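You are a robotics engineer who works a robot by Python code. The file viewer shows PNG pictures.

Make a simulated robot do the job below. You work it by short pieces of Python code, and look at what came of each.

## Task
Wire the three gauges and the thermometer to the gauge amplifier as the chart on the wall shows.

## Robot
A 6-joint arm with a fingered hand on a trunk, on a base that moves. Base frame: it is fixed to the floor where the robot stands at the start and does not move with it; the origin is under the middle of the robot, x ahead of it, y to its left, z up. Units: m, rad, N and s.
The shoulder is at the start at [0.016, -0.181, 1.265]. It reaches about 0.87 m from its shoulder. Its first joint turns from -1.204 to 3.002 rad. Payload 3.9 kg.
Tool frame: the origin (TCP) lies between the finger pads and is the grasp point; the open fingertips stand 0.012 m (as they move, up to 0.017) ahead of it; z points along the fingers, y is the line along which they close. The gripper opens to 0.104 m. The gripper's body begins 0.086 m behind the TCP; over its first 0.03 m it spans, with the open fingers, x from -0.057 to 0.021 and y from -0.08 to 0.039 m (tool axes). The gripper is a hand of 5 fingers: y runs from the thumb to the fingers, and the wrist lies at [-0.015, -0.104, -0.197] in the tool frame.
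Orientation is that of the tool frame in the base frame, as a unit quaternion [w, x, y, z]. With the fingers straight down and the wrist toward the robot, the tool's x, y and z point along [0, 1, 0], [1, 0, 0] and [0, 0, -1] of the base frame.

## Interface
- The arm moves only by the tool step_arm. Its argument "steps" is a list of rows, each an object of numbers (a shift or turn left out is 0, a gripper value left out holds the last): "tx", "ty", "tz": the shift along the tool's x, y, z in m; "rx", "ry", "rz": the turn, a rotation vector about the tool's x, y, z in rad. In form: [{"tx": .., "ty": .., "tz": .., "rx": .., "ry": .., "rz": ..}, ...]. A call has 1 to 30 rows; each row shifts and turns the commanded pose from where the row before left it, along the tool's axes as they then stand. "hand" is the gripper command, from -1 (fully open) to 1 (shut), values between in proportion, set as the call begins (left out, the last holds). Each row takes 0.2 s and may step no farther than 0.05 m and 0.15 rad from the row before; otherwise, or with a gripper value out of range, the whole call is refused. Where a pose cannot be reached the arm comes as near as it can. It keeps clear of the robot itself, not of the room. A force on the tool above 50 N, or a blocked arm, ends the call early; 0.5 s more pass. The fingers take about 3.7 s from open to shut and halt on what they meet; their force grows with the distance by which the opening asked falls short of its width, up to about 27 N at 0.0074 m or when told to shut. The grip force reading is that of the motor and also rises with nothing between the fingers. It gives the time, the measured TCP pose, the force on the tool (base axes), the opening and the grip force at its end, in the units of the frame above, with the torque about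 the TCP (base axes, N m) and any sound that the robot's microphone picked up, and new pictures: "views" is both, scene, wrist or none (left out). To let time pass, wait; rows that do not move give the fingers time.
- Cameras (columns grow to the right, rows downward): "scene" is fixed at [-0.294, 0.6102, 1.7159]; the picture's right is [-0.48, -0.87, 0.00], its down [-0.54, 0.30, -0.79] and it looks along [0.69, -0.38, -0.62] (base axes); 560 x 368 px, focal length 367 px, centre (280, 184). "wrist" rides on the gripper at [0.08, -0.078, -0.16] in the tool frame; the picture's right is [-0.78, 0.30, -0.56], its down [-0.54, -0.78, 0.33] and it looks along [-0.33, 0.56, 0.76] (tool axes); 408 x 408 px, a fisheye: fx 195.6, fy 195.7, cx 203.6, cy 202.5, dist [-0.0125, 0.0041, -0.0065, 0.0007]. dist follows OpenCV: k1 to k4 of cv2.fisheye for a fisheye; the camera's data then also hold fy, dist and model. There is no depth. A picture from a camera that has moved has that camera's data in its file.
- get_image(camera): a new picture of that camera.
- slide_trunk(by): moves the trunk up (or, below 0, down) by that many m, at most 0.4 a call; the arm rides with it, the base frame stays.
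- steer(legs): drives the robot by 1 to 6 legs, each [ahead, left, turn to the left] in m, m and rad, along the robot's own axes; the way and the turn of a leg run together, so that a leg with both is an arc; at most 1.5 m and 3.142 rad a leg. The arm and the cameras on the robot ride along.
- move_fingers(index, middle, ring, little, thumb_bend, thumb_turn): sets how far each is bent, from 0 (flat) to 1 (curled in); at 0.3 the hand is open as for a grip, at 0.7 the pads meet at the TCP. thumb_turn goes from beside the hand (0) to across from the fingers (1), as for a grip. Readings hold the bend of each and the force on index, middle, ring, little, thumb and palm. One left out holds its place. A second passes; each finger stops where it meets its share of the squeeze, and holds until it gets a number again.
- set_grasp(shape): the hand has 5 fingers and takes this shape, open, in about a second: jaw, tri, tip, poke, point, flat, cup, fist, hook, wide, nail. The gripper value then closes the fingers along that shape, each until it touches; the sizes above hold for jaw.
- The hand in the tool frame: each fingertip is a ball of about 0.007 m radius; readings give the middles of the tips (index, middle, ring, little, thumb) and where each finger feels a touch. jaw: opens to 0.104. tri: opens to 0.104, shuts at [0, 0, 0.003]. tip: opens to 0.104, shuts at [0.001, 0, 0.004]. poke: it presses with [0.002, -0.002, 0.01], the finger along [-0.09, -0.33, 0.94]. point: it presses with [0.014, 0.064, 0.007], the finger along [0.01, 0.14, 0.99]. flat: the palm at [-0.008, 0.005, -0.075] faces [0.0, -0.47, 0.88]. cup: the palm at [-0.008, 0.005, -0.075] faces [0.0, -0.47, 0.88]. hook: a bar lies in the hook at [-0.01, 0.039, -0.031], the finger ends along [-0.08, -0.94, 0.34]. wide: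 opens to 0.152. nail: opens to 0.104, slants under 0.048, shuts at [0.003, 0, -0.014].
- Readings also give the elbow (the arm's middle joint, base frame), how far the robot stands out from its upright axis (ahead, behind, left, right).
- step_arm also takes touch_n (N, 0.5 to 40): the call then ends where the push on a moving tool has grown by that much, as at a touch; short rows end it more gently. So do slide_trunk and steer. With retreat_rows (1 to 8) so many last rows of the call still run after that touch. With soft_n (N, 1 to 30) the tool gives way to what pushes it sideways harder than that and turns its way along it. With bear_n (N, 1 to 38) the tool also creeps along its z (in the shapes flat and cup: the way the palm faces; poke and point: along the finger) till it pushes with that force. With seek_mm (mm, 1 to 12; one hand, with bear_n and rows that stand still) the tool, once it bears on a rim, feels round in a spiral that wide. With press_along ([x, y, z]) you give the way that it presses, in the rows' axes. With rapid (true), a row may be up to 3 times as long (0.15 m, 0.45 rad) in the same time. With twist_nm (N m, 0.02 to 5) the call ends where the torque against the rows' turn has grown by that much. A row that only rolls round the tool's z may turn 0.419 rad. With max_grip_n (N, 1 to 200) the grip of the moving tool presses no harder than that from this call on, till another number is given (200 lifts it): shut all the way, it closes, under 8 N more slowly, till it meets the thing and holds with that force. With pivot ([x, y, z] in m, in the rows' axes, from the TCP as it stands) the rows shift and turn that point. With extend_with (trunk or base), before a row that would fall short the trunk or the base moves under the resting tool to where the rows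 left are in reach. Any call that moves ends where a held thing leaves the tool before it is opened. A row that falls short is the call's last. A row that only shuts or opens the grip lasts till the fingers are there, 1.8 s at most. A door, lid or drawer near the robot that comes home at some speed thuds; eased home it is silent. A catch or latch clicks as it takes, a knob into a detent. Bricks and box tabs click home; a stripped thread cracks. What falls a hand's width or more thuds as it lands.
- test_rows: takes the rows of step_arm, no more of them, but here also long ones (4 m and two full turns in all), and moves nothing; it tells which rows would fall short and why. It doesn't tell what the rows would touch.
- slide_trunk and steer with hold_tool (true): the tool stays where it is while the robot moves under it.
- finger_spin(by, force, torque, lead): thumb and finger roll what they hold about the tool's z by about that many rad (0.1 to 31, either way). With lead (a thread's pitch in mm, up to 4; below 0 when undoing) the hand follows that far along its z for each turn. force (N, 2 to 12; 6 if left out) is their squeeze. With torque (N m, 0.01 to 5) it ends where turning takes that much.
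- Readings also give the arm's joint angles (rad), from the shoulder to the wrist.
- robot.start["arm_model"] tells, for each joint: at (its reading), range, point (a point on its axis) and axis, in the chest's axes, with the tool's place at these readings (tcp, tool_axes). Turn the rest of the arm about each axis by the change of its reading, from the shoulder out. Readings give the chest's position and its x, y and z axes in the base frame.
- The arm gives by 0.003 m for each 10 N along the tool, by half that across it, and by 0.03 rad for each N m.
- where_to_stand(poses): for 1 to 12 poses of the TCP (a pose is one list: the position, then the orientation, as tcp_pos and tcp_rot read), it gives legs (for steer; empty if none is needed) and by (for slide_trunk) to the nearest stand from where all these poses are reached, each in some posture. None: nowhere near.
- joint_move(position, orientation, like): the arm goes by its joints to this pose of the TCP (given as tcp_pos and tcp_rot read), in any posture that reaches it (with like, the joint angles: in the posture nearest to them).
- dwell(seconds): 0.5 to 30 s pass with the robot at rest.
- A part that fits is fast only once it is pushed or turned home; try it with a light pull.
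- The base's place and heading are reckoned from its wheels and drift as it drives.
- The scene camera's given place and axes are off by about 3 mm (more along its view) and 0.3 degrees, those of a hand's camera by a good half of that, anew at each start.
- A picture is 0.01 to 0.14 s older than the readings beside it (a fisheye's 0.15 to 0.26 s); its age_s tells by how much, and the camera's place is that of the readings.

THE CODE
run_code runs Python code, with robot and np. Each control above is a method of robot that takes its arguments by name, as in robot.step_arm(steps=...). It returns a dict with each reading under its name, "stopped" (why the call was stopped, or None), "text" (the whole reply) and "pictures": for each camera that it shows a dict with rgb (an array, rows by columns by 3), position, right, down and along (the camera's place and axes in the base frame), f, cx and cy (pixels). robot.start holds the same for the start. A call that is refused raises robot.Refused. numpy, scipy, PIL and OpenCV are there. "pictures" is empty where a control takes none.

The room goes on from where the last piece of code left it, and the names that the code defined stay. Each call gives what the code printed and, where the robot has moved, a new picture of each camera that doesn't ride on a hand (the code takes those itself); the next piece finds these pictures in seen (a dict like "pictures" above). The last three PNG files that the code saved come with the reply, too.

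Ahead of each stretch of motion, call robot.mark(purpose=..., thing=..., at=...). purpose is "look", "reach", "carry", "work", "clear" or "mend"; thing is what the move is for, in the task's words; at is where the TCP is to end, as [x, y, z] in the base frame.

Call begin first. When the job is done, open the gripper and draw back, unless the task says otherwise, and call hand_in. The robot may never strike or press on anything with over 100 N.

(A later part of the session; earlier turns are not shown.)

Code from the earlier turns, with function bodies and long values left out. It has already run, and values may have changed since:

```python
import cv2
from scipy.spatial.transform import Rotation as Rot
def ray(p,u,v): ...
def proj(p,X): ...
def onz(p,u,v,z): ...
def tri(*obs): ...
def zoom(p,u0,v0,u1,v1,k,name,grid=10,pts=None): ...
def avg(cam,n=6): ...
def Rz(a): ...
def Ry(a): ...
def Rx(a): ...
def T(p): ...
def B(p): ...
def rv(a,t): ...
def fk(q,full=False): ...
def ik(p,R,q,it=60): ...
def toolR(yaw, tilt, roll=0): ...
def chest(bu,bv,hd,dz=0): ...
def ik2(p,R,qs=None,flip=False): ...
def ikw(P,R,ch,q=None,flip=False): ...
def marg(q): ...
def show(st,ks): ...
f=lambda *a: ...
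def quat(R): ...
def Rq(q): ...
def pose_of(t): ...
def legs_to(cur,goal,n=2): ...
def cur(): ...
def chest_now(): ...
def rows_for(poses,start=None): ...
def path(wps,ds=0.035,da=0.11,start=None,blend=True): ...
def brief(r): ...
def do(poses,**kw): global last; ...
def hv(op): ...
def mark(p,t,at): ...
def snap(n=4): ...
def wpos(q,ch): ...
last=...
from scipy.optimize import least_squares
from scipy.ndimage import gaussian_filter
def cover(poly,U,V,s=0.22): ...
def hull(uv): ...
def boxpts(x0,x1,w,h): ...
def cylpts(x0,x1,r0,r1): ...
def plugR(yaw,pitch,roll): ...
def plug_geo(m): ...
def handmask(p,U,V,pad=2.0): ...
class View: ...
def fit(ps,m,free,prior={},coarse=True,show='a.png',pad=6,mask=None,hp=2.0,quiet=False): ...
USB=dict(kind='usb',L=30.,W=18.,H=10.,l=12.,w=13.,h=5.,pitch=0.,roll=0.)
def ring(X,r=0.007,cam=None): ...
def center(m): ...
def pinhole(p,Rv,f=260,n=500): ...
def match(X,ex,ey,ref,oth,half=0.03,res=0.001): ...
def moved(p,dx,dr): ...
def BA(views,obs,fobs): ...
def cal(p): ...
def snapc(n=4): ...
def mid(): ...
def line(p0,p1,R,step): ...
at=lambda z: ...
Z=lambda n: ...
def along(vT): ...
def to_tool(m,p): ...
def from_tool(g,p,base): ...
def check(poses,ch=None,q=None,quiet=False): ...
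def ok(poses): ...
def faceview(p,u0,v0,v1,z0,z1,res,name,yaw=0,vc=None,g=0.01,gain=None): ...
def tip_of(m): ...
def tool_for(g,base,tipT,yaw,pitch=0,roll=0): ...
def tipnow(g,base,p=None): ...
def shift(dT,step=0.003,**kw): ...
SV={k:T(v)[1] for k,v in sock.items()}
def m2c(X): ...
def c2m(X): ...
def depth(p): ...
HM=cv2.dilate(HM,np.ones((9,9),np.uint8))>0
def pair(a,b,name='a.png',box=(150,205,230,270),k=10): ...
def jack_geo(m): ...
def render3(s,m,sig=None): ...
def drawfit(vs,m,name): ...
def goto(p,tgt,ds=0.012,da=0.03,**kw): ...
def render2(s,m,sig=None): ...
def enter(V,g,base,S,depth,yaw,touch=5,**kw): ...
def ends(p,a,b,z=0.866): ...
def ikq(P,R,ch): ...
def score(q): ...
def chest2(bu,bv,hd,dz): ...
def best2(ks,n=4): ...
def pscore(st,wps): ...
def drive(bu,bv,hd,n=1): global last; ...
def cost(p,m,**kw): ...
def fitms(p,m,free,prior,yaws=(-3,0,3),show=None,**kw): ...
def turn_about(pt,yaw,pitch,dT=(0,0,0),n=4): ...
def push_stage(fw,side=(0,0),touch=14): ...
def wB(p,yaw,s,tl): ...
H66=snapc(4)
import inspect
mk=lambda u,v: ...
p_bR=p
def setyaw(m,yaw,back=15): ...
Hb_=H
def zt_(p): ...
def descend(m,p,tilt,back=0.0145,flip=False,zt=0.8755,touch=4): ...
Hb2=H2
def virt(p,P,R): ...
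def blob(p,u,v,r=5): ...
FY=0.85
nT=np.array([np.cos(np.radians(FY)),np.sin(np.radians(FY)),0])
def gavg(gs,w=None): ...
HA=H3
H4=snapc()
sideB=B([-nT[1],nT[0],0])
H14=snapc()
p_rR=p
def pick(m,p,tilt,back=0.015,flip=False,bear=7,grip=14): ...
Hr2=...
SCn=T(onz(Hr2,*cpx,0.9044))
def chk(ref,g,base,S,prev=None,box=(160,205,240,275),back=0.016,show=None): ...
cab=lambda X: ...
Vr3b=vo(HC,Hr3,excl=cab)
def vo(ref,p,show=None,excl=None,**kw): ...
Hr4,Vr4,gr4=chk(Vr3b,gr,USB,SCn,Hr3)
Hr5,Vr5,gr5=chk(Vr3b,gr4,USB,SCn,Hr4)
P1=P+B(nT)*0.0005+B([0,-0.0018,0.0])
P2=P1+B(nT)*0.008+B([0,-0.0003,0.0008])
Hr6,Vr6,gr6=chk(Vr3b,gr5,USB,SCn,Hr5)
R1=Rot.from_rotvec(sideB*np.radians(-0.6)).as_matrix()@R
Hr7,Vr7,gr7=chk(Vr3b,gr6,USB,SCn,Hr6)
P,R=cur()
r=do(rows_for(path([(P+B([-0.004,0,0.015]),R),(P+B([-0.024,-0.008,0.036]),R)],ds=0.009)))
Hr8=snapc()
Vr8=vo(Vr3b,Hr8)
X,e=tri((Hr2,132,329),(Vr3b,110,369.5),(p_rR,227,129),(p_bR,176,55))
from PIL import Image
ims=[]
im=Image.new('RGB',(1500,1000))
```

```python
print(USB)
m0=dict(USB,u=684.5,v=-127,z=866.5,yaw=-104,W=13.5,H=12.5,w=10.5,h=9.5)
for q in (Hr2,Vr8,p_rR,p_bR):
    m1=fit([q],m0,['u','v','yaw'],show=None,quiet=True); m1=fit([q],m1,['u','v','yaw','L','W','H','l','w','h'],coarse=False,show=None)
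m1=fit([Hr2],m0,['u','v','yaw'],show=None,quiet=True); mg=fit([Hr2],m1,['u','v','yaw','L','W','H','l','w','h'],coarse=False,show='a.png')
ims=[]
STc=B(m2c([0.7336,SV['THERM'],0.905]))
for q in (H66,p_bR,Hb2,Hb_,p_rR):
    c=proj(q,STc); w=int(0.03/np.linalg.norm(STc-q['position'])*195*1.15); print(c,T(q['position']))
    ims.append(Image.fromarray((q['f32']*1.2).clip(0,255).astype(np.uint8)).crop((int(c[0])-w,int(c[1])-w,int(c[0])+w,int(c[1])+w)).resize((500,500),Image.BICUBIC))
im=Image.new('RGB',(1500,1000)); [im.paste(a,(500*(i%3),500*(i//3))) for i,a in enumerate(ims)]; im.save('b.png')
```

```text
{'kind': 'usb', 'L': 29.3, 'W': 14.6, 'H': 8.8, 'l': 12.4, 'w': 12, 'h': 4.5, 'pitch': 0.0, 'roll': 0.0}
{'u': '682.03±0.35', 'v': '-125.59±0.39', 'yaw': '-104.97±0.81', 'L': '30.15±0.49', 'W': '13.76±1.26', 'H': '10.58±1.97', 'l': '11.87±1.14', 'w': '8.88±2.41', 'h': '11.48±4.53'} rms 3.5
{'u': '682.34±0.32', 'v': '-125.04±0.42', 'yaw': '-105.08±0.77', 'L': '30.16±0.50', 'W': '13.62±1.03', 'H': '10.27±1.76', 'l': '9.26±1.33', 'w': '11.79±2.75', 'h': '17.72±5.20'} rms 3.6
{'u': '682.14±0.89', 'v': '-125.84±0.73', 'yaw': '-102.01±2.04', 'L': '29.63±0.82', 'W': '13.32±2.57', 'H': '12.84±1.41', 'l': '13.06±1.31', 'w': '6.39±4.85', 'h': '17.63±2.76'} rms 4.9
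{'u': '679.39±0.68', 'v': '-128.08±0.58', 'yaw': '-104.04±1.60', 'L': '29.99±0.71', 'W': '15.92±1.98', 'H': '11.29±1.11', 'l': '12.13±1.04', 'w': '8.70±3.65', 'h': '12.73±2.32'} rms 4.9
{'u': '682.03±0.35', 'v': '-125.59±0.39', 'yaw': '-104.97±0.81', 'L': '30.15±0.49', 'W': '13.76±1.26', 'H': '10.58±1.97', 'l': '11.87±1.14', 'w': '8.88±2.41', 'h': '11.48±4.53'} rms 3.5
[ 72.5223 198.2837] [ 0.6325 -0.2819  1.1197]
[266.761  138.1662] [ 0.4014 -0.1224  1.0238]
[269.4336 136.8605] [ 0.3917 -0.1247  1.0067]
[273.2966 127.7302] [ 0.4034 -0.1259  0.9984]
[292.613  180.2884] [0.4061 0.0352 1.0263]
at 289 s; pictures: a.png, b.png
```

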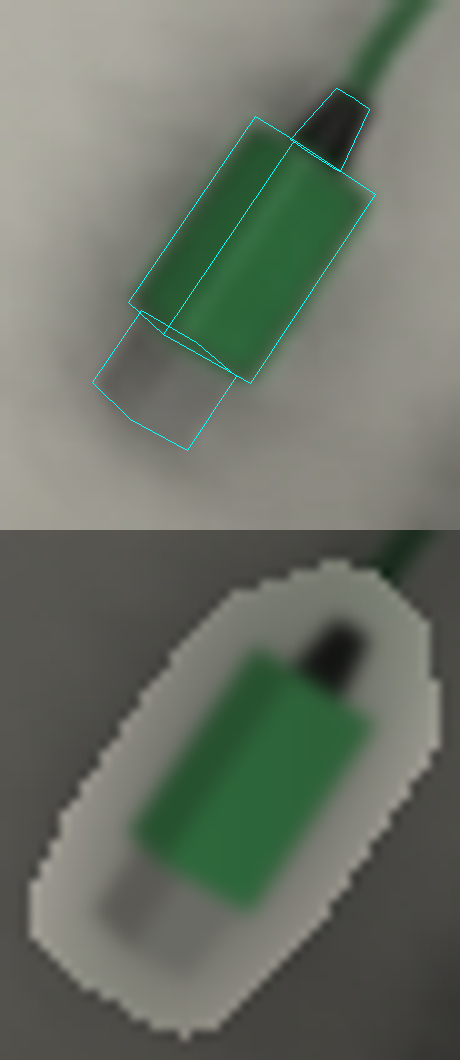

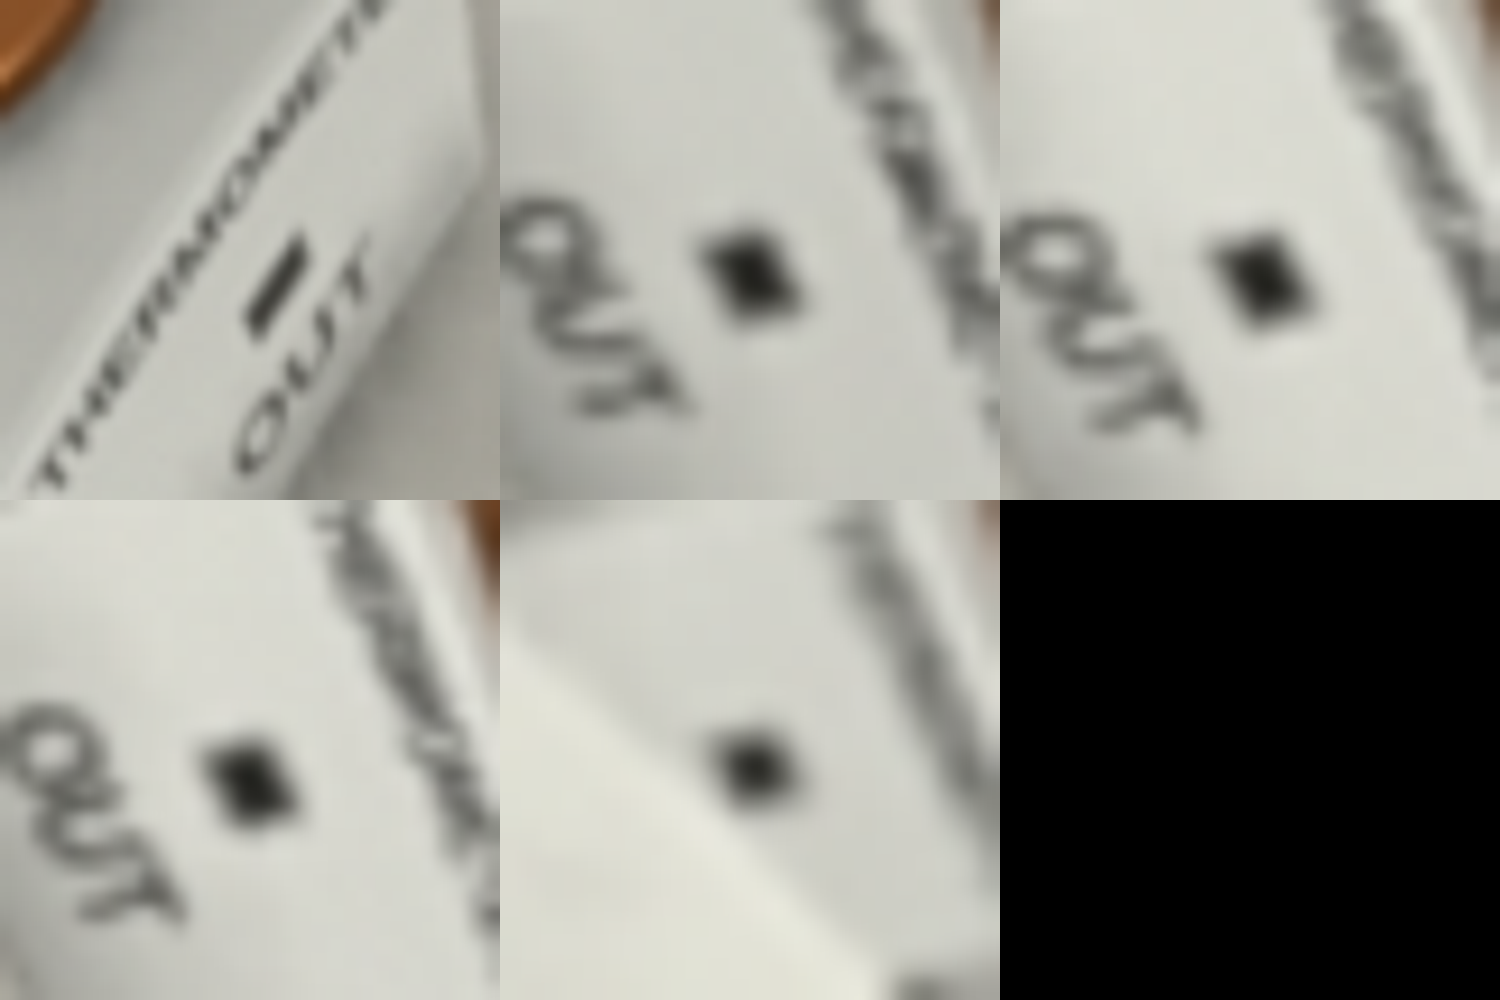

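```python
def sockfit(p,S,w=12.,h=7.,R=None,quiet=False):
    S=np.array(S); e1=np.array([-nT[1],nT[0],0]); e2=np.array([0,0,1.])
    def quad(x): return proj(p,np.array([B(S+((x[0]+a*x[2]/2)*e1+(x[1]+b*x[3]/2)*e2)/1000) for a,b in((-1,-1),(1,-1),(1,1),(-1,1))]))
    x=np.array([0,0,w,h,0.85])
    c=blob(p,*proj(p,B(S)),6); x[:2]=least_squares(lambda y:quad(np.r_[y,w,h]).mean(0)-c,[0,0]).x
    big=quad(np.r_[x[:2],w+12,h+11]); lo=np.floor(big.min(0)-3).astype(int); hi=np.ceil(big.max(0)+4).astype(int)
    u,v=np.meshgrid(np.arange(lo[0],hi[0]).astype(float),np.arange(lo[1],hi[1]).astype(float)); U,V=np.meshgrid(lo[0]-.25+np.arange(2*(hi[0]-lo[0]))/2,lo[1]-.25+np.arange(2*(hi[1]-lo[1]))/2)
    k=(cover(hull(big),u,v)>.5)&handmask(p,u,v,2.0); img=p['f32'][lo[1]:hi[1],lo[0]:hi[0]].mean(2)
    def f(x):
        a=gaussian_filter(cover(hull(quad(x)),U,V),2*x[4]); a=a.reshape(a.shape[0]//2,2,-1,2).mean((1,3)); A=np.stack([a,1-a,(1-a)*(u-u.mean()),(1-a)*(v-v.mean())],-1)[k]
        cc=np.linalg.lstsq(A,img[k],rcond=None)[0]; f.c=cc; return A@cc-img[k]
    r=least_squares(f,x,diff_step=None,jac=lambda x:np.stack([(f(x+0.02*e)-f(x))/0.02 for e in np.eye(5)],1)); x=r.x
    if not quiet: print(np.round(x,2),'rms %.1f'%np.sqrt(np.mean(r.fun**2)),f.c[:2].round())
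    return proj(p,B(S+(x[0]*e1+x[1]*e2)/1000))
print('THERM')
for q in (H66,p_bR,Hb2,Hb_): sockfit(q,T(STc))
print('C')
for q in (HA,H4,H14,p_rR): sockfit(q,SCn)
for q in (Hr2,Vr8,p_rR,p_bR):
    out=[]
    for rl in (0,30,60,90,120,150):
        mm=dict(USB,u=682,v=-126,z=866.5,yaw=-104,roll=rl,L=30,W=15,H=9); vv=View(q,mm,7)
        mm=fit([q],mm,['u','v','yaw'],show=None,quiet=True,coarse=False); mm=fit([q],mm,['u','v','yaw','roll'],show=None,quiet=True,coarse=False); out.append((round(mm['roll']),round(float(np.sqrt(np.mean(vv.render(mm)**2))),2)))
    mm=dict(USB,u=682,v=-126,z=866.5,yaw=-104,L=30,W=13,H=12,w=11,h=9); mm=fit([q],mm,['u','v','yaw'],show=None,quiet=True,coarse=False)
    print(out,'square',np.sqrt(np.mean(vv.render(mm)**2)))
```

```text
THERM
[ -0.81 -10.34  14.01   8.89   0.6 ] rms 1.7 [ 49. 163.]
[-1.72 -3.32 12.87  9.13  0.74] rms 2.8 [ 30. 166.]
[-1.13 -0.76 12.73  9.12  0.73] rms 3.3 [ 32. 177.]
[-2.02 -2.3  12.81  9.12  0.76] rms 2.5 [ 30. 178.]
C
[-1.07  1.19 13.4   9.43  0.65] rms 1.7 [ 33. 123.]
[-0.41  1.17 13.5   9.51  0.67] rms 1.5 [ 34. 126.]
[-0.03 -0.08 13.47  9.38  0.66] rms 1.9 [ 36. 138.]
[-1.9  -0.1  12.96  9.06  0.59] rms 2.3 [ 38. 179.]
[(-5, 3.69), (-5, 3.72), (80, 3.88), (80, 3.92), (78, 4.09), (168, 3.95)] square 3.7347428975916017
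[(0, 3.85), (30, 4.3), (60, 4.07), (77, 4.1), (73, 4.3), (163, 4.15)] square 3.866039482351585
[(39, 5.17), (40, 5.13), (40, 5.15), (98, 5.17), (99, 5.2), (100, 5.22)] square 5.2215539868351435
[(28, 5.45), (27, 5.49), (27, 5.44), (102, 5.6), (103, 5.52), (103, 5.57)] square 5.369781199919944
at 289 s; pictures: none, as the robot has not moved
```

```python
def joint(views,ms,shared=('L','W','H','l','w','h'),per=('u','v','yaw'),prior={'w':(11.7,1.5),'h':(8,1.5),'l':(12.4,2)}):
    vs=[View(q,m,7) for q,m in zip(views,ms)]; n=len(shared); k=len(per)
    def mk(x,i):
        m=dict(ms[i]); m.update({a:ms[0][a]+x[j] for j,a in enumerate(shared)}); m.update({a:ms[i][a]+x[n+k*i+j] for j,a in enumerate(per)}); return m
    def fi(x,i): return vs[i].render(mk(x,i))/25
    pr=lambda x:np.array([(mk(x,0)[a]-c)/s for a,(c,s) in prior.items()])
    def f(x): return np.concatenate([fi(x,i) for i in range(len(vs))]+[pr(x)])
    def jac(x):
        f0=[fi(x,i) for i in range(len(vs))]; J=[]
        for j,e in enumerate(np.eye(len(x))):
            J.append(np.concatenate([(fi(x+.05*e,i)-f0[i])/.05 if (j<n or (j-n)//k==i) else 0*f0[i] for i in range(len(vs))]+[(pr(x+.05*e)-pr(x))/.05]))
        return np.array(J).T
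    r=least_squares(f,np.zeros(n+k*len(vs)),jac,max_nfev=15,xtol=1e-3,ftol=1e-4); sd=np.sqrt(np.diag(np.linalg.pinv(r.jac.T@r.jac))); m=mk(r.x,0)
    print({a:'%.2f±%.2f'%(m[a],e) for a,e in zip(shared,sd)},'rms %.2f'%(25*np.sqrt(np.mean(r.fun**2)))); return [mk(r.x,i) for i in range(len(vs))]
RJ=dict(USB,L=30,W=14,H=11,w=11.7,h=8)
vg=[Hr2,Vr8,p_rR,p_bR,Hb2]
ms=[fit([q],dict(RJ,u=682,v=-126,z=866,yaw=-104),['u','v','yaw'],show=None,quiet=True) for q in vg]; mg_=joint(vg,ms)
vr=[p_bR,Hb2,Hb_,p_rR]
ms=[fit([q],dict(RJ,u=470,v=-106.5,z=865.5,yaw=-95.5),['u','v','yaw'],show=None,quiet=True) for q in vr]; mr_=joint(vr,ms)
SD=m2c([0.7336,SV['D'],0.9047])*1000
vd=[Vr3b,Vr4,Vr7,p_rR,H4,HA]
ms=[fit([q],dict(RJ,u=SD[0],v=SD[1],z=SD[2],yaw=FY),['u','v'],show=None,quiet=True) for q in vd]; md_=joint(vd,ms,shared=('L','W','H'),per=('u','v'),prior={})
```

```text
{'L': '30.19±0.26', 'W': '12.75±0.46', 'H': '12.76±0.45', 'l': '11.92±0.45', 'w': '10.76±0.92', 'h': '10.37±0.88'} rms 4.71
{'L': '29.49±0.10', 'W': '14.44±0.12', 'H': '11.07±0.24', 'l': '13.58±0.38', 'w': '11.34±0.55', 'h': '4.33±0.98'} rms 6.48
{'L': '29.50±0.38', 'W': '13.50±0.25', 'H': '11.34±0.50'} rms 5.32
at 289 s; pictures: none, as the robot has not moved
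```

```python
from PIL import ImageDraw
def strip(q,m,k=16):
    R,o,*_=plug_geo(m); c=o-R[:,0]*0.015; ax=R[:,0]; d=q['position']-c; dp=d-ax*(d@ax); dp/=np.linalg.norm(dp); s=np.cross(ax,dp); 
    if s[2]<0: s=-s
    el=np.degrees(np.arcsin(dp[2])); 
    a,b=np.meshgrid(np.arange(-12,12,1/k),np.arange(-26,32,2/k)); X=c+(a[...,None]*s+b[...,None]*ax)/1000
    uv=proj(q,X).astype(np.float32); im=cv2.remap(q['f32'].astype(np.float32),uv[...,0],uv[...,1],cv2.INTER_CUBIC)
    pr=im[(np.abs(b[:,0])<7)].mean(0); pt=im[(b[:,0]>20)&(b[:,0]<25)].mean(0)
    I=Image.new('RGB',(im.shape[1],im.shape[0]+420),'white'); I.paste(Image.fromarray((im*1.3).clip(0,255).astype(np.uint8)),(0,0)); D=ImageDraw.Draw(I); y0=im.shape[0]+410
    for x in range(-12,12,2): D.line([((x+12)*k,im.shape[0]),((x+12)*k,y0)],fill=(220,220,220)); D.text(((x+12)*k,y0-2),str(x),fill='black')
    for ch,col in enumerate(('red','green','blue')): D.line([(i,y0-2*pr[i,ch]) for i in range(len(pr))],fill=col)
    D.line([(i,y0-2*pt[i].mean()) for i in range(len(pr))],fill='gray')
    D.text((5,5),'el %.0f d %.2f'%(el,np.linalg.norm(d)),fill='black'); return I
ims=[strip(q,m) for q,m in zip(vg,mg_)][:4]+[strip(q,m) for q,m in zip(vr,mr_)][:2]+[strip(q,m) for q,m in zip(vd,md_)][4:]
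w,h=ims[0].size; im=Image.new('RGB',(w*4,h*2)); [im.paste(a,(w*(i%4),h*(i//4))) for i,a in enumerate(ims)]; im.save('a.png')
```

```text
at 289 s; pictures: a.png
```

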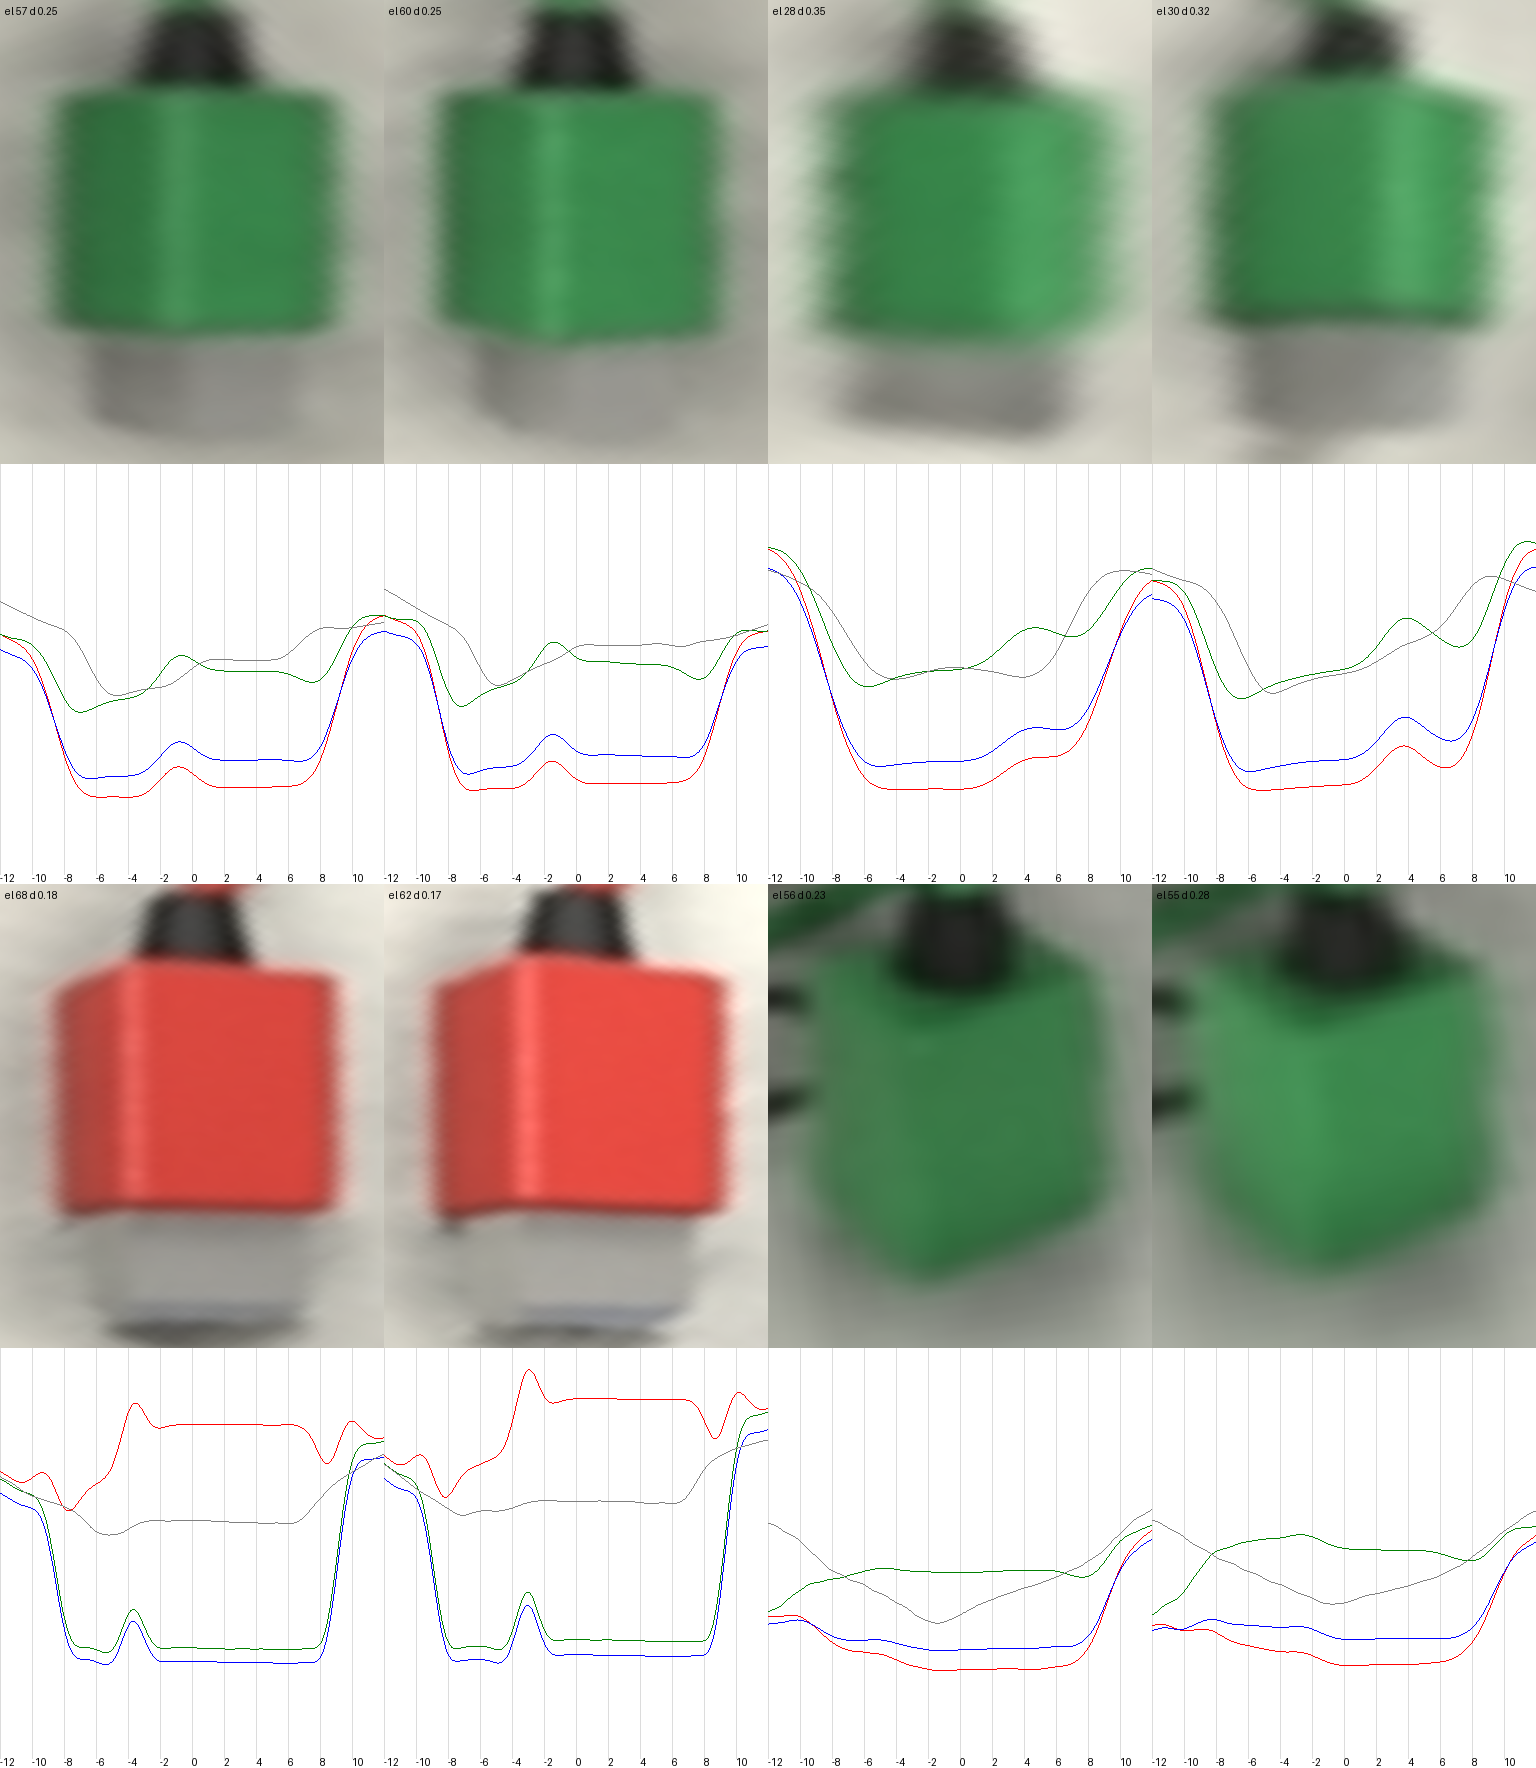

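```python
pics=[]; seen_=set()
for k,v in list(globals().items()):
    if isinstance(v,dict) and 'rgb' in v and 'position' in v and id(v['rgb']) not in seen_:
        seen_.add(id(v['rgb'])); pics.append((k,v))
print([(k,v['rgb'].shape[1]) for k,v in pics])
Xg=B([0.687,-0.117,0.866])
def top(q,X,half=0.075,k=2.6):
    a,b=np.meshgrid(np.arange(-half*1000,half*1000,1/k),np.arange(-half*1000,half*1000,1/k)); W_=X+(B([0,-1,0])*a[...,None]+B([-1,0,0])*b[...,None])/1000
    uv=proj(q,W_).astype(np.float32); return Image.fromarray(cv2.remap(q['rgb'],uv[...,0],uv[...,1],cv2.INTER_CUBIC))
sel=[('start',robot.start['pictures']['scene'])]
for k,v in pics:
    c=proj(v,Xg); d=np.linalg.norm(Xg-v['position'])
    if v['rgb'].shape[1]==408 and np.hypot(*(c-204))<215 and (c>0).all() and (c<407).all() and d<0.6 and not HM[int(c[1]),int(c[0])]: sel.append((k,v))
print([k for k,v in sel])
sel=sel[:12]; im=Image.new('RGB',(390*4,390*3))
for i,(k,v) in enumerate(sel):
    a=top(v,Xg+B([0.01,0.02,0])); ImageDraw.Draw(a).text((5,5),k,fill='red'); im.paste(a,(390*(i%4),390*(i//4)))
im.save('a.png')
zoom(robot.start['pictures']['scene'],170,130,410,280,6,'b.png',grid=0)
```

```text
[('ps', 560), ('pw', 408), ('S0', 560), ('W0', 408), ('q', 408), ('W1', 408), ('S1', 560), ('W2', 408), ('S2', 560), ('p', 408), ('H1', 408), ('H2', 408), ('TC', 408), ('H3', 408), ('H4', 408), ('H5', 408), ('H6', 408), ('H7', 408), ('H8', 408), ('H9', 408), ('H10', 408), ('r_', 408), ('H11', 408), ('H12', 408), ('H13', 408), ('H14', 408), ('H15', 408), ('H16', 408), ('H17', 408), ('H18', 408), ('H19', 408), ('H20', 408), ('H21', 408), ('H22', 408), ('H23', 408), ('H24', 408), ('H25', 408), ('H26', 408), ('H27', 408), ('H28', 408), ('H29', 408), ('H30', 408), ('H31', 408), ('H32', 408), ('H33', 408), ('H34', 408),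 ('H35', 408), ('H36', 408), ('H37', 408), ('H38', 408), ('H39', 408), ('H40', 408), ('H41', 408), ('H42', 408), ('S4', 560), ('H43', 408), ('H44', 408), ('H45', 408), ('H46', 408), ('H47', 408), ('H48', 408), ('H49', 408), ('H50', 408), ('H51', 408), ('H52', 408), ('H53', 408), ('H54', 408), ('H55', 408), ('H56', 408), ('H57', 408), ('H58', 408), ('H59', 408), ('H60', 408), ('H61', 408), ('H62', 408), ('H63', 408), ('H64', 408), ('H65', 408), ('H66', 408), ('S5', 560), ('H', 408), ('Ha', 408), ('Hb', 408), ('sc', 560), ('Hr0', 408), ('Hr1', 408), ('Hr2', 408), ('Hr3', 408), ('Hr4', 408), ('Hr5', 408), ('Hr6', 408), ('Hr7', 408), ('Hr8', 408)]
['start', 'q', 'p', 'H2', 'r_', 'H17', 'H22', 'H27', 'H28', 'H29', 'H30', 'H31', 'H46', 'H47', 'H48', 'H49', 'H50', 'H51', 'H52', 'H53', 'H54', 'H55', 'H56', 'H57', 'H58', 'H59', 'H60', 'H61', 'H62', 'H63', 'H64', 'H65', 'H', 'Ha', 'Hb', 'Hr0', 'Hr1', 'Hr2', 'Hr3', 'Hr4', 'Hr5', 'Hr6', 'Hr7', 'Hr8']
at 289 s; pictures: a.png, b.png
```

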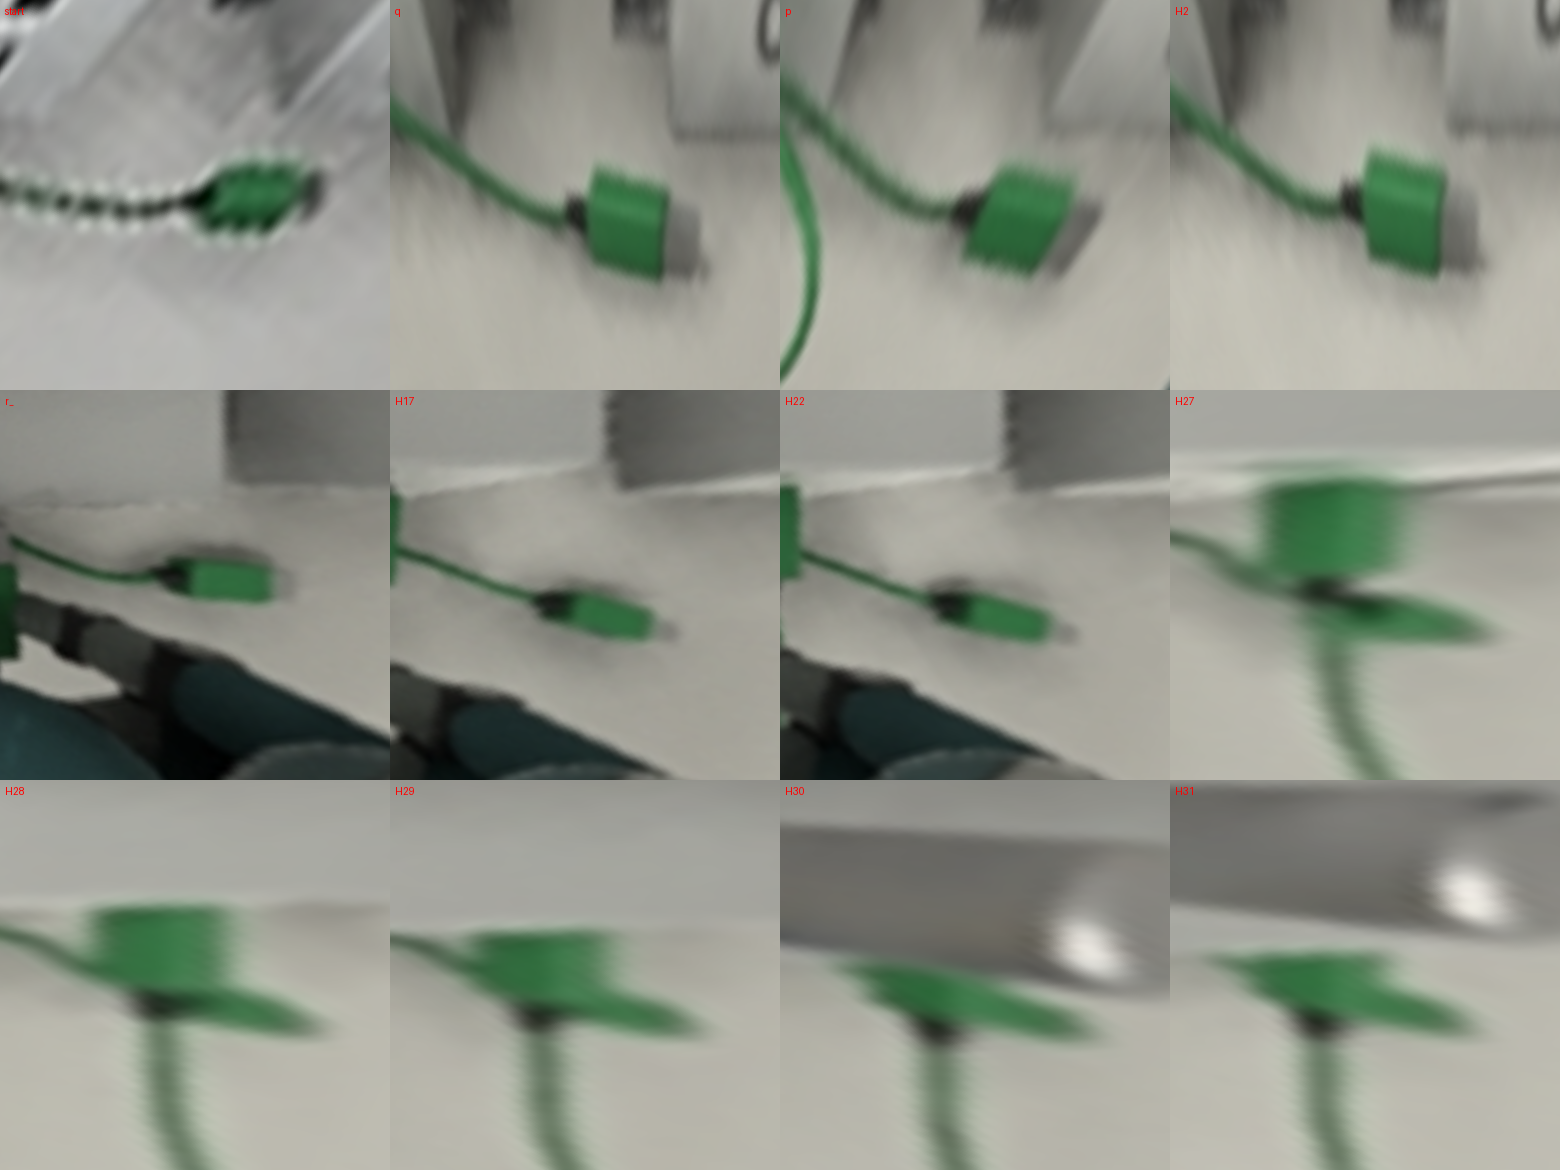

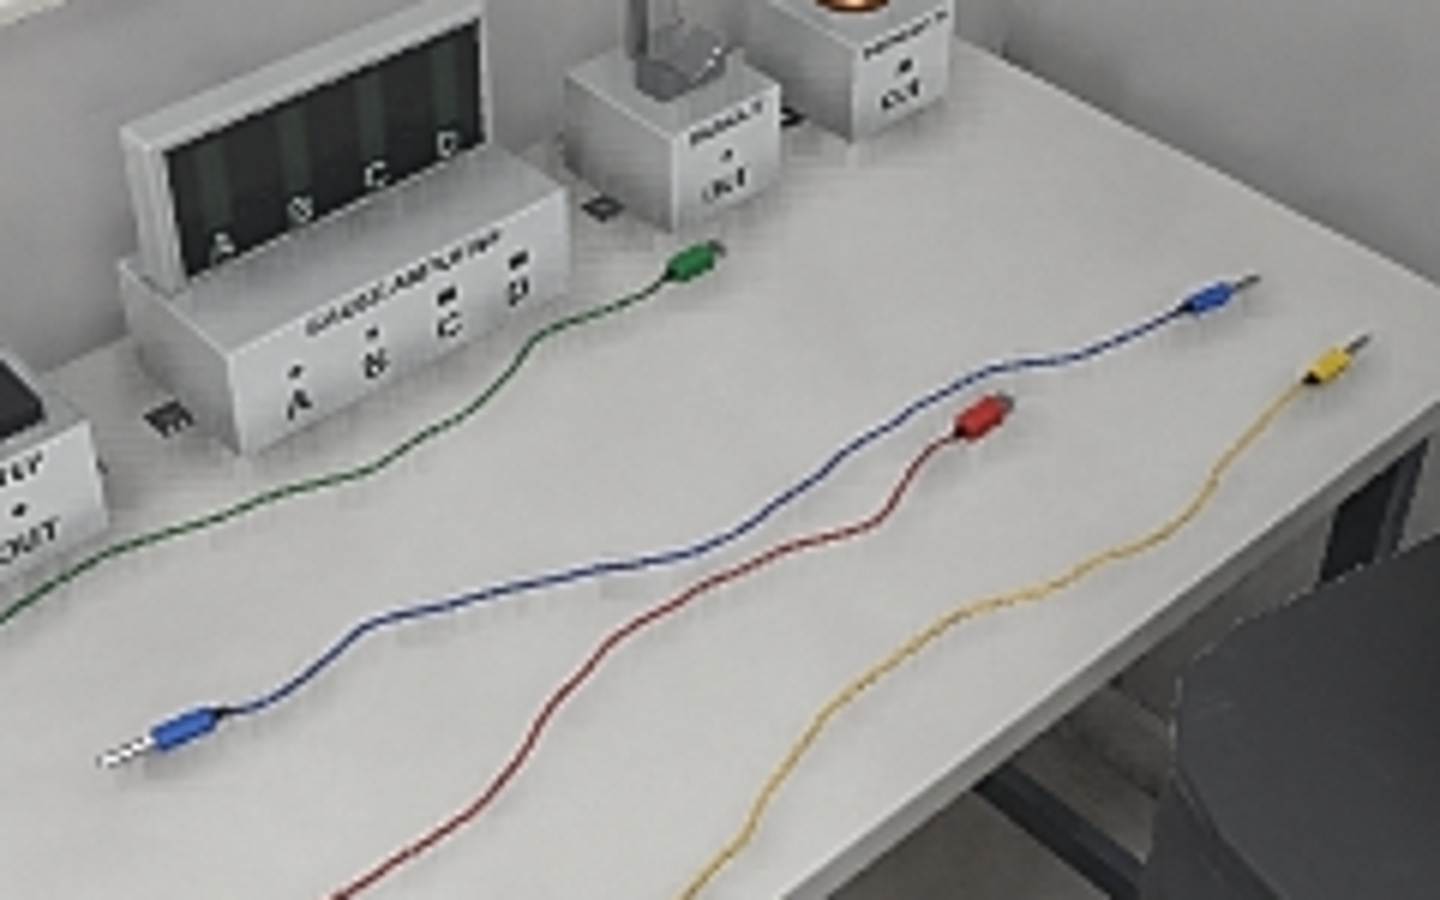

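```python
Wg=lambda tl:[(0.68,-0.118,0.875,76,tl),(0.67,-0.118,0.87,64,tl),(0.66,-0.25,0.93,120,tl),(0.67,-0.335,0.935,181,tl),(0.725,-0.355,0.91,181,tl)]
Wy=lambda tl:[(0.36,-0.339,0.87,88,tl),(0.5,-0.27,0.94,130,tl),(0.65,-0.17,0.935,181,tl),(0.725,-0.184,0.91,181,tl)]
for st_ in [(0.034,0.096,31.5),(0.035,-0.05,36),(0.035,-0.11,42),(0.035,-0.11,32),(0.035,-0.16,42),(0.035,-0.16,48)]:
    print(st_,[round(pscore(st_+(0.07,),Wg(t)),2) for t in (-10,-16,-22)],[round(pscore(st_+(0.07,),Wy(t)),2) for t in (-8,-14,-20)])
ch=chest2(0.035,-0.11,42,0.07)
for t in Wg(-16)+Wy(-14): print(t,np.round(ikq(B(t[:3]),toolR(t[3],t[4]),ch),2))
print(last['stands out'],last['robot x, y, heading'])
```

```text
(0.034, 0.096, 31.5) [-1, -1, -1] [-1, -1, -1]
(0.035, -0.05, 36) [-1, -1, -1] [-1, -1, np.float64(0.29)]
(0.035, -0.11, 42) [-1, np.float64(0.32), np.float64(0.26)] [-1, np.float64(0.24), np.float64(0.22)]
(0.035, -0.11, 32) [-1, -1, np.float64(-0.4)] [-1, np.float64(0.19), np.float64(-0.02)]
(0.035, -0.16, 42) [-1, np.float64(0.23), np.float64(0.01)] [np.float64(0.15), np.float64(-0.06), np.float64(-0.24)]
(0.035, -0.16, 48) [np.float64(0.25), np.float64(0.17), np.float64(0.09)] [np.float64(0.13), np.float64(0.12), np.float64(-0.07)]
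(0.68, -0.118, 0.875, 76, -16) [ 0.55 -0.01  0.    0.99 -0.66 -1.26  0.79]
(0.67, -0.118, 0.87, 64, -16) [ 0.6  -0.03  0.    0.88 -0.72 -1.36  1.01]
(0.66, -0.25, 0.93, 120, -16) [ 0.12  0.5   0.    1.74  0.23 -1.2  -0.  ]
(0.67, -0.335, 0.935, 181, -16) [ 0.17  0.98  0.    1.37  1.52 -1.2  -1.42]
(0.725, -0.355, 0.91, 181, -16) [ 0.61  0.79  0.    0.79  1.29 -1.37 -1.76]
(0.36, -0.339, 0.87, 88, -14) [-0.84  0.3   0.    2.27 -0.45 -1.13  0.86]
(0.5, -0.27, 0.94, 130, -14) [-0.62  0.98  0.    2.28  0.23 -0.94  0.52]
(0.65, -0.17, 0.935, 181, -14) [ 0.32  0.57  0.    1.58  1.03 -1.38 -1.12]
(0.725, -0.184, 0.91, 181, -14) [ 0.63  0.5   0.    1.03  0.99 -1.35 -1.43]
[0.652, 0.312, 0.284, 0.425] [0.005, 0.1002, 0.568]
at 289 s; pictures: none, as the robot has not moved
```

```python
sc=avg('scene'); zoom(sc,300,170,560,368,5,'a.png',grid=20); zoom(robot.start['pictures']['scene'],300,130,560,368,5,'b.png',grid=20); print(robot.start['stands out'])
```

```text
[0.493, 0.284, 0.284, 0.582]
at 289 s; pictures: a.png, b.png
```

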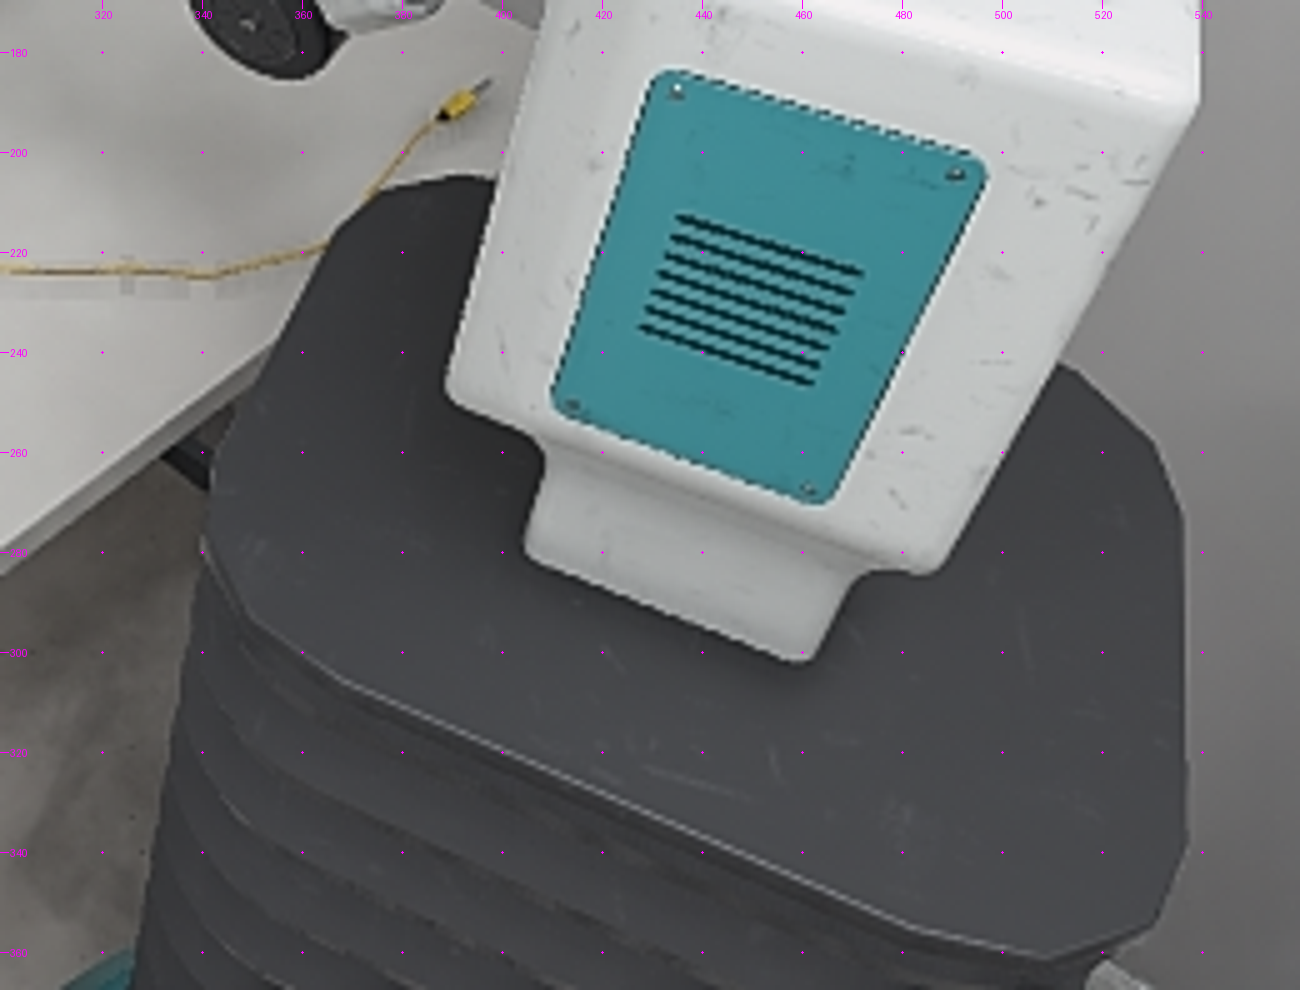

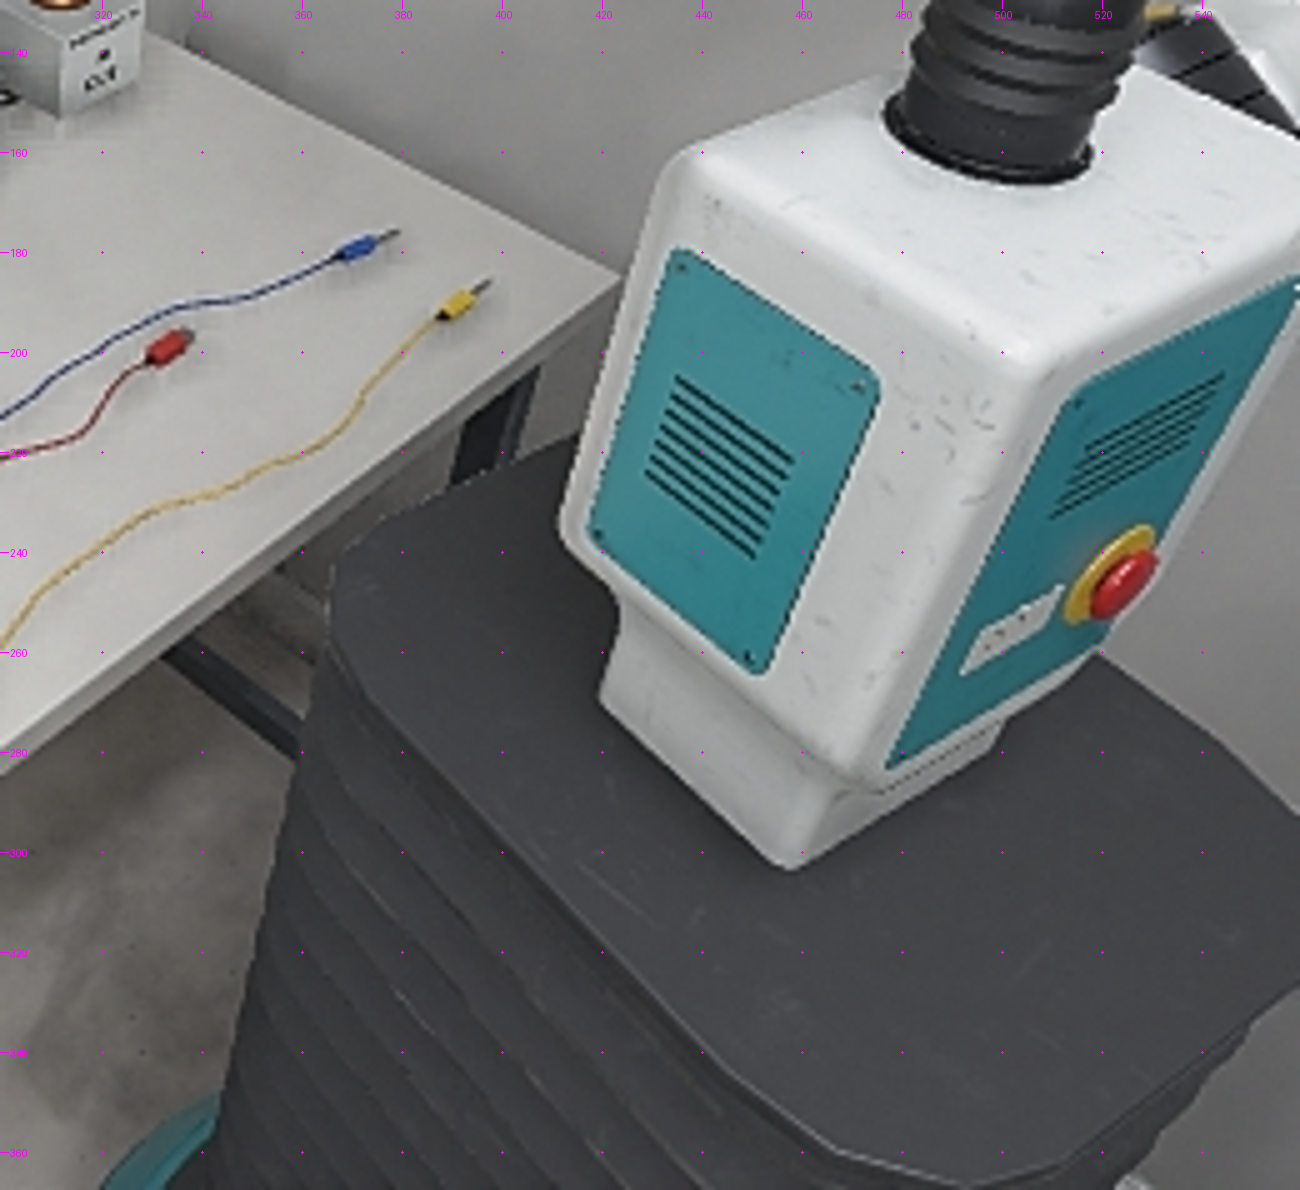

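```python
px=np.array([(380,192),(455,175),(335,235),(215,455),(203,540),(252,622),(345,683),(920,930),(1045,958),(1150,928),(1188,845),(1183,520),(1155,440),(1080,372)])/5+[300,170]
x=last['robot x, y, heading']
for z in (0.92,0.96,1.0):
    Q=np.array([onz(sc,*a,z) for a in px]); L=(Q-[x[0],x[1],0])@Rz(x[2]); print(z,L[:,0].min().round(3),L[:,0].max().round(3),L[:,1].min().round(3),L[:,1].max().round(3),'max u now',max(T(a)[0] for a in Q).round(3),'then',(0.035+(L@Rz(np.radians(42-12.5)).T)[:,0].max()).round(3))
print(T(onz(sc,300+100/5,170+472/5,0.86)),T(onz(robot.start['pictures']['scene'],300+620/5,130+277/5,0.86)))
```

```text
0.92 -0.285 0.188 -0.379 0.024 max u now 0.304 then 0.351
0.96 -0.269 0.18 -0.33 0.052 max u now 0.281 then 0.322
1.0 -0.254 0.171 -0.282 0.081 max u now 0.258 then 0.292
[0.2966 0.1021 0.86  ] [ 0.2981 -0.465   0.86  ]
at 289 s; pictures: none, as the robot has not moved
```

```python
o,d=ray(sc,347,70); o=T(o); d=T(d)
for uw in (0.9,0.95,1.0,1.05): print(uw,o+d*(uw-o[0])/d[0])
# wall corner in wrist views
def hray(q,u,v):
    o,d=ray(q,u,v); return T(o)[:2],T(d)[:2]
o2,d2=hray(p_bR,1050/3,508/3); t=np.linalg.solve(np.c_[d[:2],-d2],o2-o[:2]); print('corner',o[:2]+d[:2]*t[0])
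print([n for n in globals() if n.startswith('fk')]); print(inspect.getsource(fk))
```

```text
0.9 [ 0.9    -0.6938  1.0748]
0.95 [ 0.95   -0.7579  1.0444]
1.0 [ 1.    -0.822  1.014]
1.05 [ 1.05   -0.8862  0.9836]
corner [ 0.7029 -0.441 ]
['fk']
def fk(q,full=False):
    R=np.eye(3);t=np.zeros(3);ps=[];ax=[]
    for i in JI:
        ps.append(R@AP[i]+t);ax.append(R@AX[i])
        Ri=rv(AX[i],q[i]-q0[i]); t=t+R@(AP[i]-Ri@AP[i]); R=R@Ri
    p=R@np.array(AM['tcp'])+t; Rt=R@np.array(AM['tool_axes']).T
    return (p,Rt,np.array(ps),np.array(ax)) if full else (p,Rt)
at 289 s; pictures: none, as the robot has not moved
```

```python
o3,d3=hray(p_rR,1060/3,557/3)
for (a,da),(b,db) in (((o2,d2),(o3,d3)),((o[:2],d[:2]),(o3,d3))):
    t=np.linalg.solve(np.c_[da,-db],b-a); print('corner',a+da*t[0])
for t in Wg(-16)+Wy(-14):
    qq=ikq(B(t[:3]),toolR(t[3],t[4]),ch); _,_,pp,_=fk(qq,True); print(t,'elbow',T(ch[0]+ch[1]@pp[2]).round(3),'wrist',T(ch[0]+ch[1]@pp[4]).round(3))
zoom(H66,0,0,408,408,3,'a.png',grid=0)
```

```text
corner [ 0.8851 -0.6335]
corner [ 1.2481 -1.1402]
(0.68, -0.118, 0.875, 76, -16) elbow [ 0.301 -0.163  1.071] wrist [ 0.588 -0.054  1.069]
(0.67, -0.118, 0.87, 64, -16) elbow [ 0.309 -0.151  1.081] wrist [ 0.594 -0.036  1.064]
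(0.66, -0.25, 0.93, 120, -16) elbow [ 0.264 -0.373  1.053] wrist [ 0.55  -0.268  1.124]
(0.67, -0.335, 0.935, 181, -16) elbow [ 0.319 -0.473  1.16 ] wrist [ 0.632 -0.44   1.129]
(0.725, -0.355, 0.91, 181, -16) elbow [ 0.384 -0.392  1.164] wrist [ 0.687 -0.46   1.104]
(0.36, -0.339, 0.87, 88, -14) elbow [-0.007 -0.457  1.103] wrist [ 0.257 -0.302  1.065]
(0.5, -0.27, 0.94, 130, -14) elbow [ 0.194 -0.545  1.17 ] wrist [ 0.399 -0.312  1.135]
(0.65, -0.17, 0.935, 181, -14) elbow [ 0.319 -0.364  1.083] wrist [ 0.619 -0.275  1.13 ]
(0.725, -0.184, 0.91, 181, -14) elbow [ 0.379 -0.308  1.121] wrist [ 0.694 -0.289  1.105]
at 289 s; pictures: a.png
```

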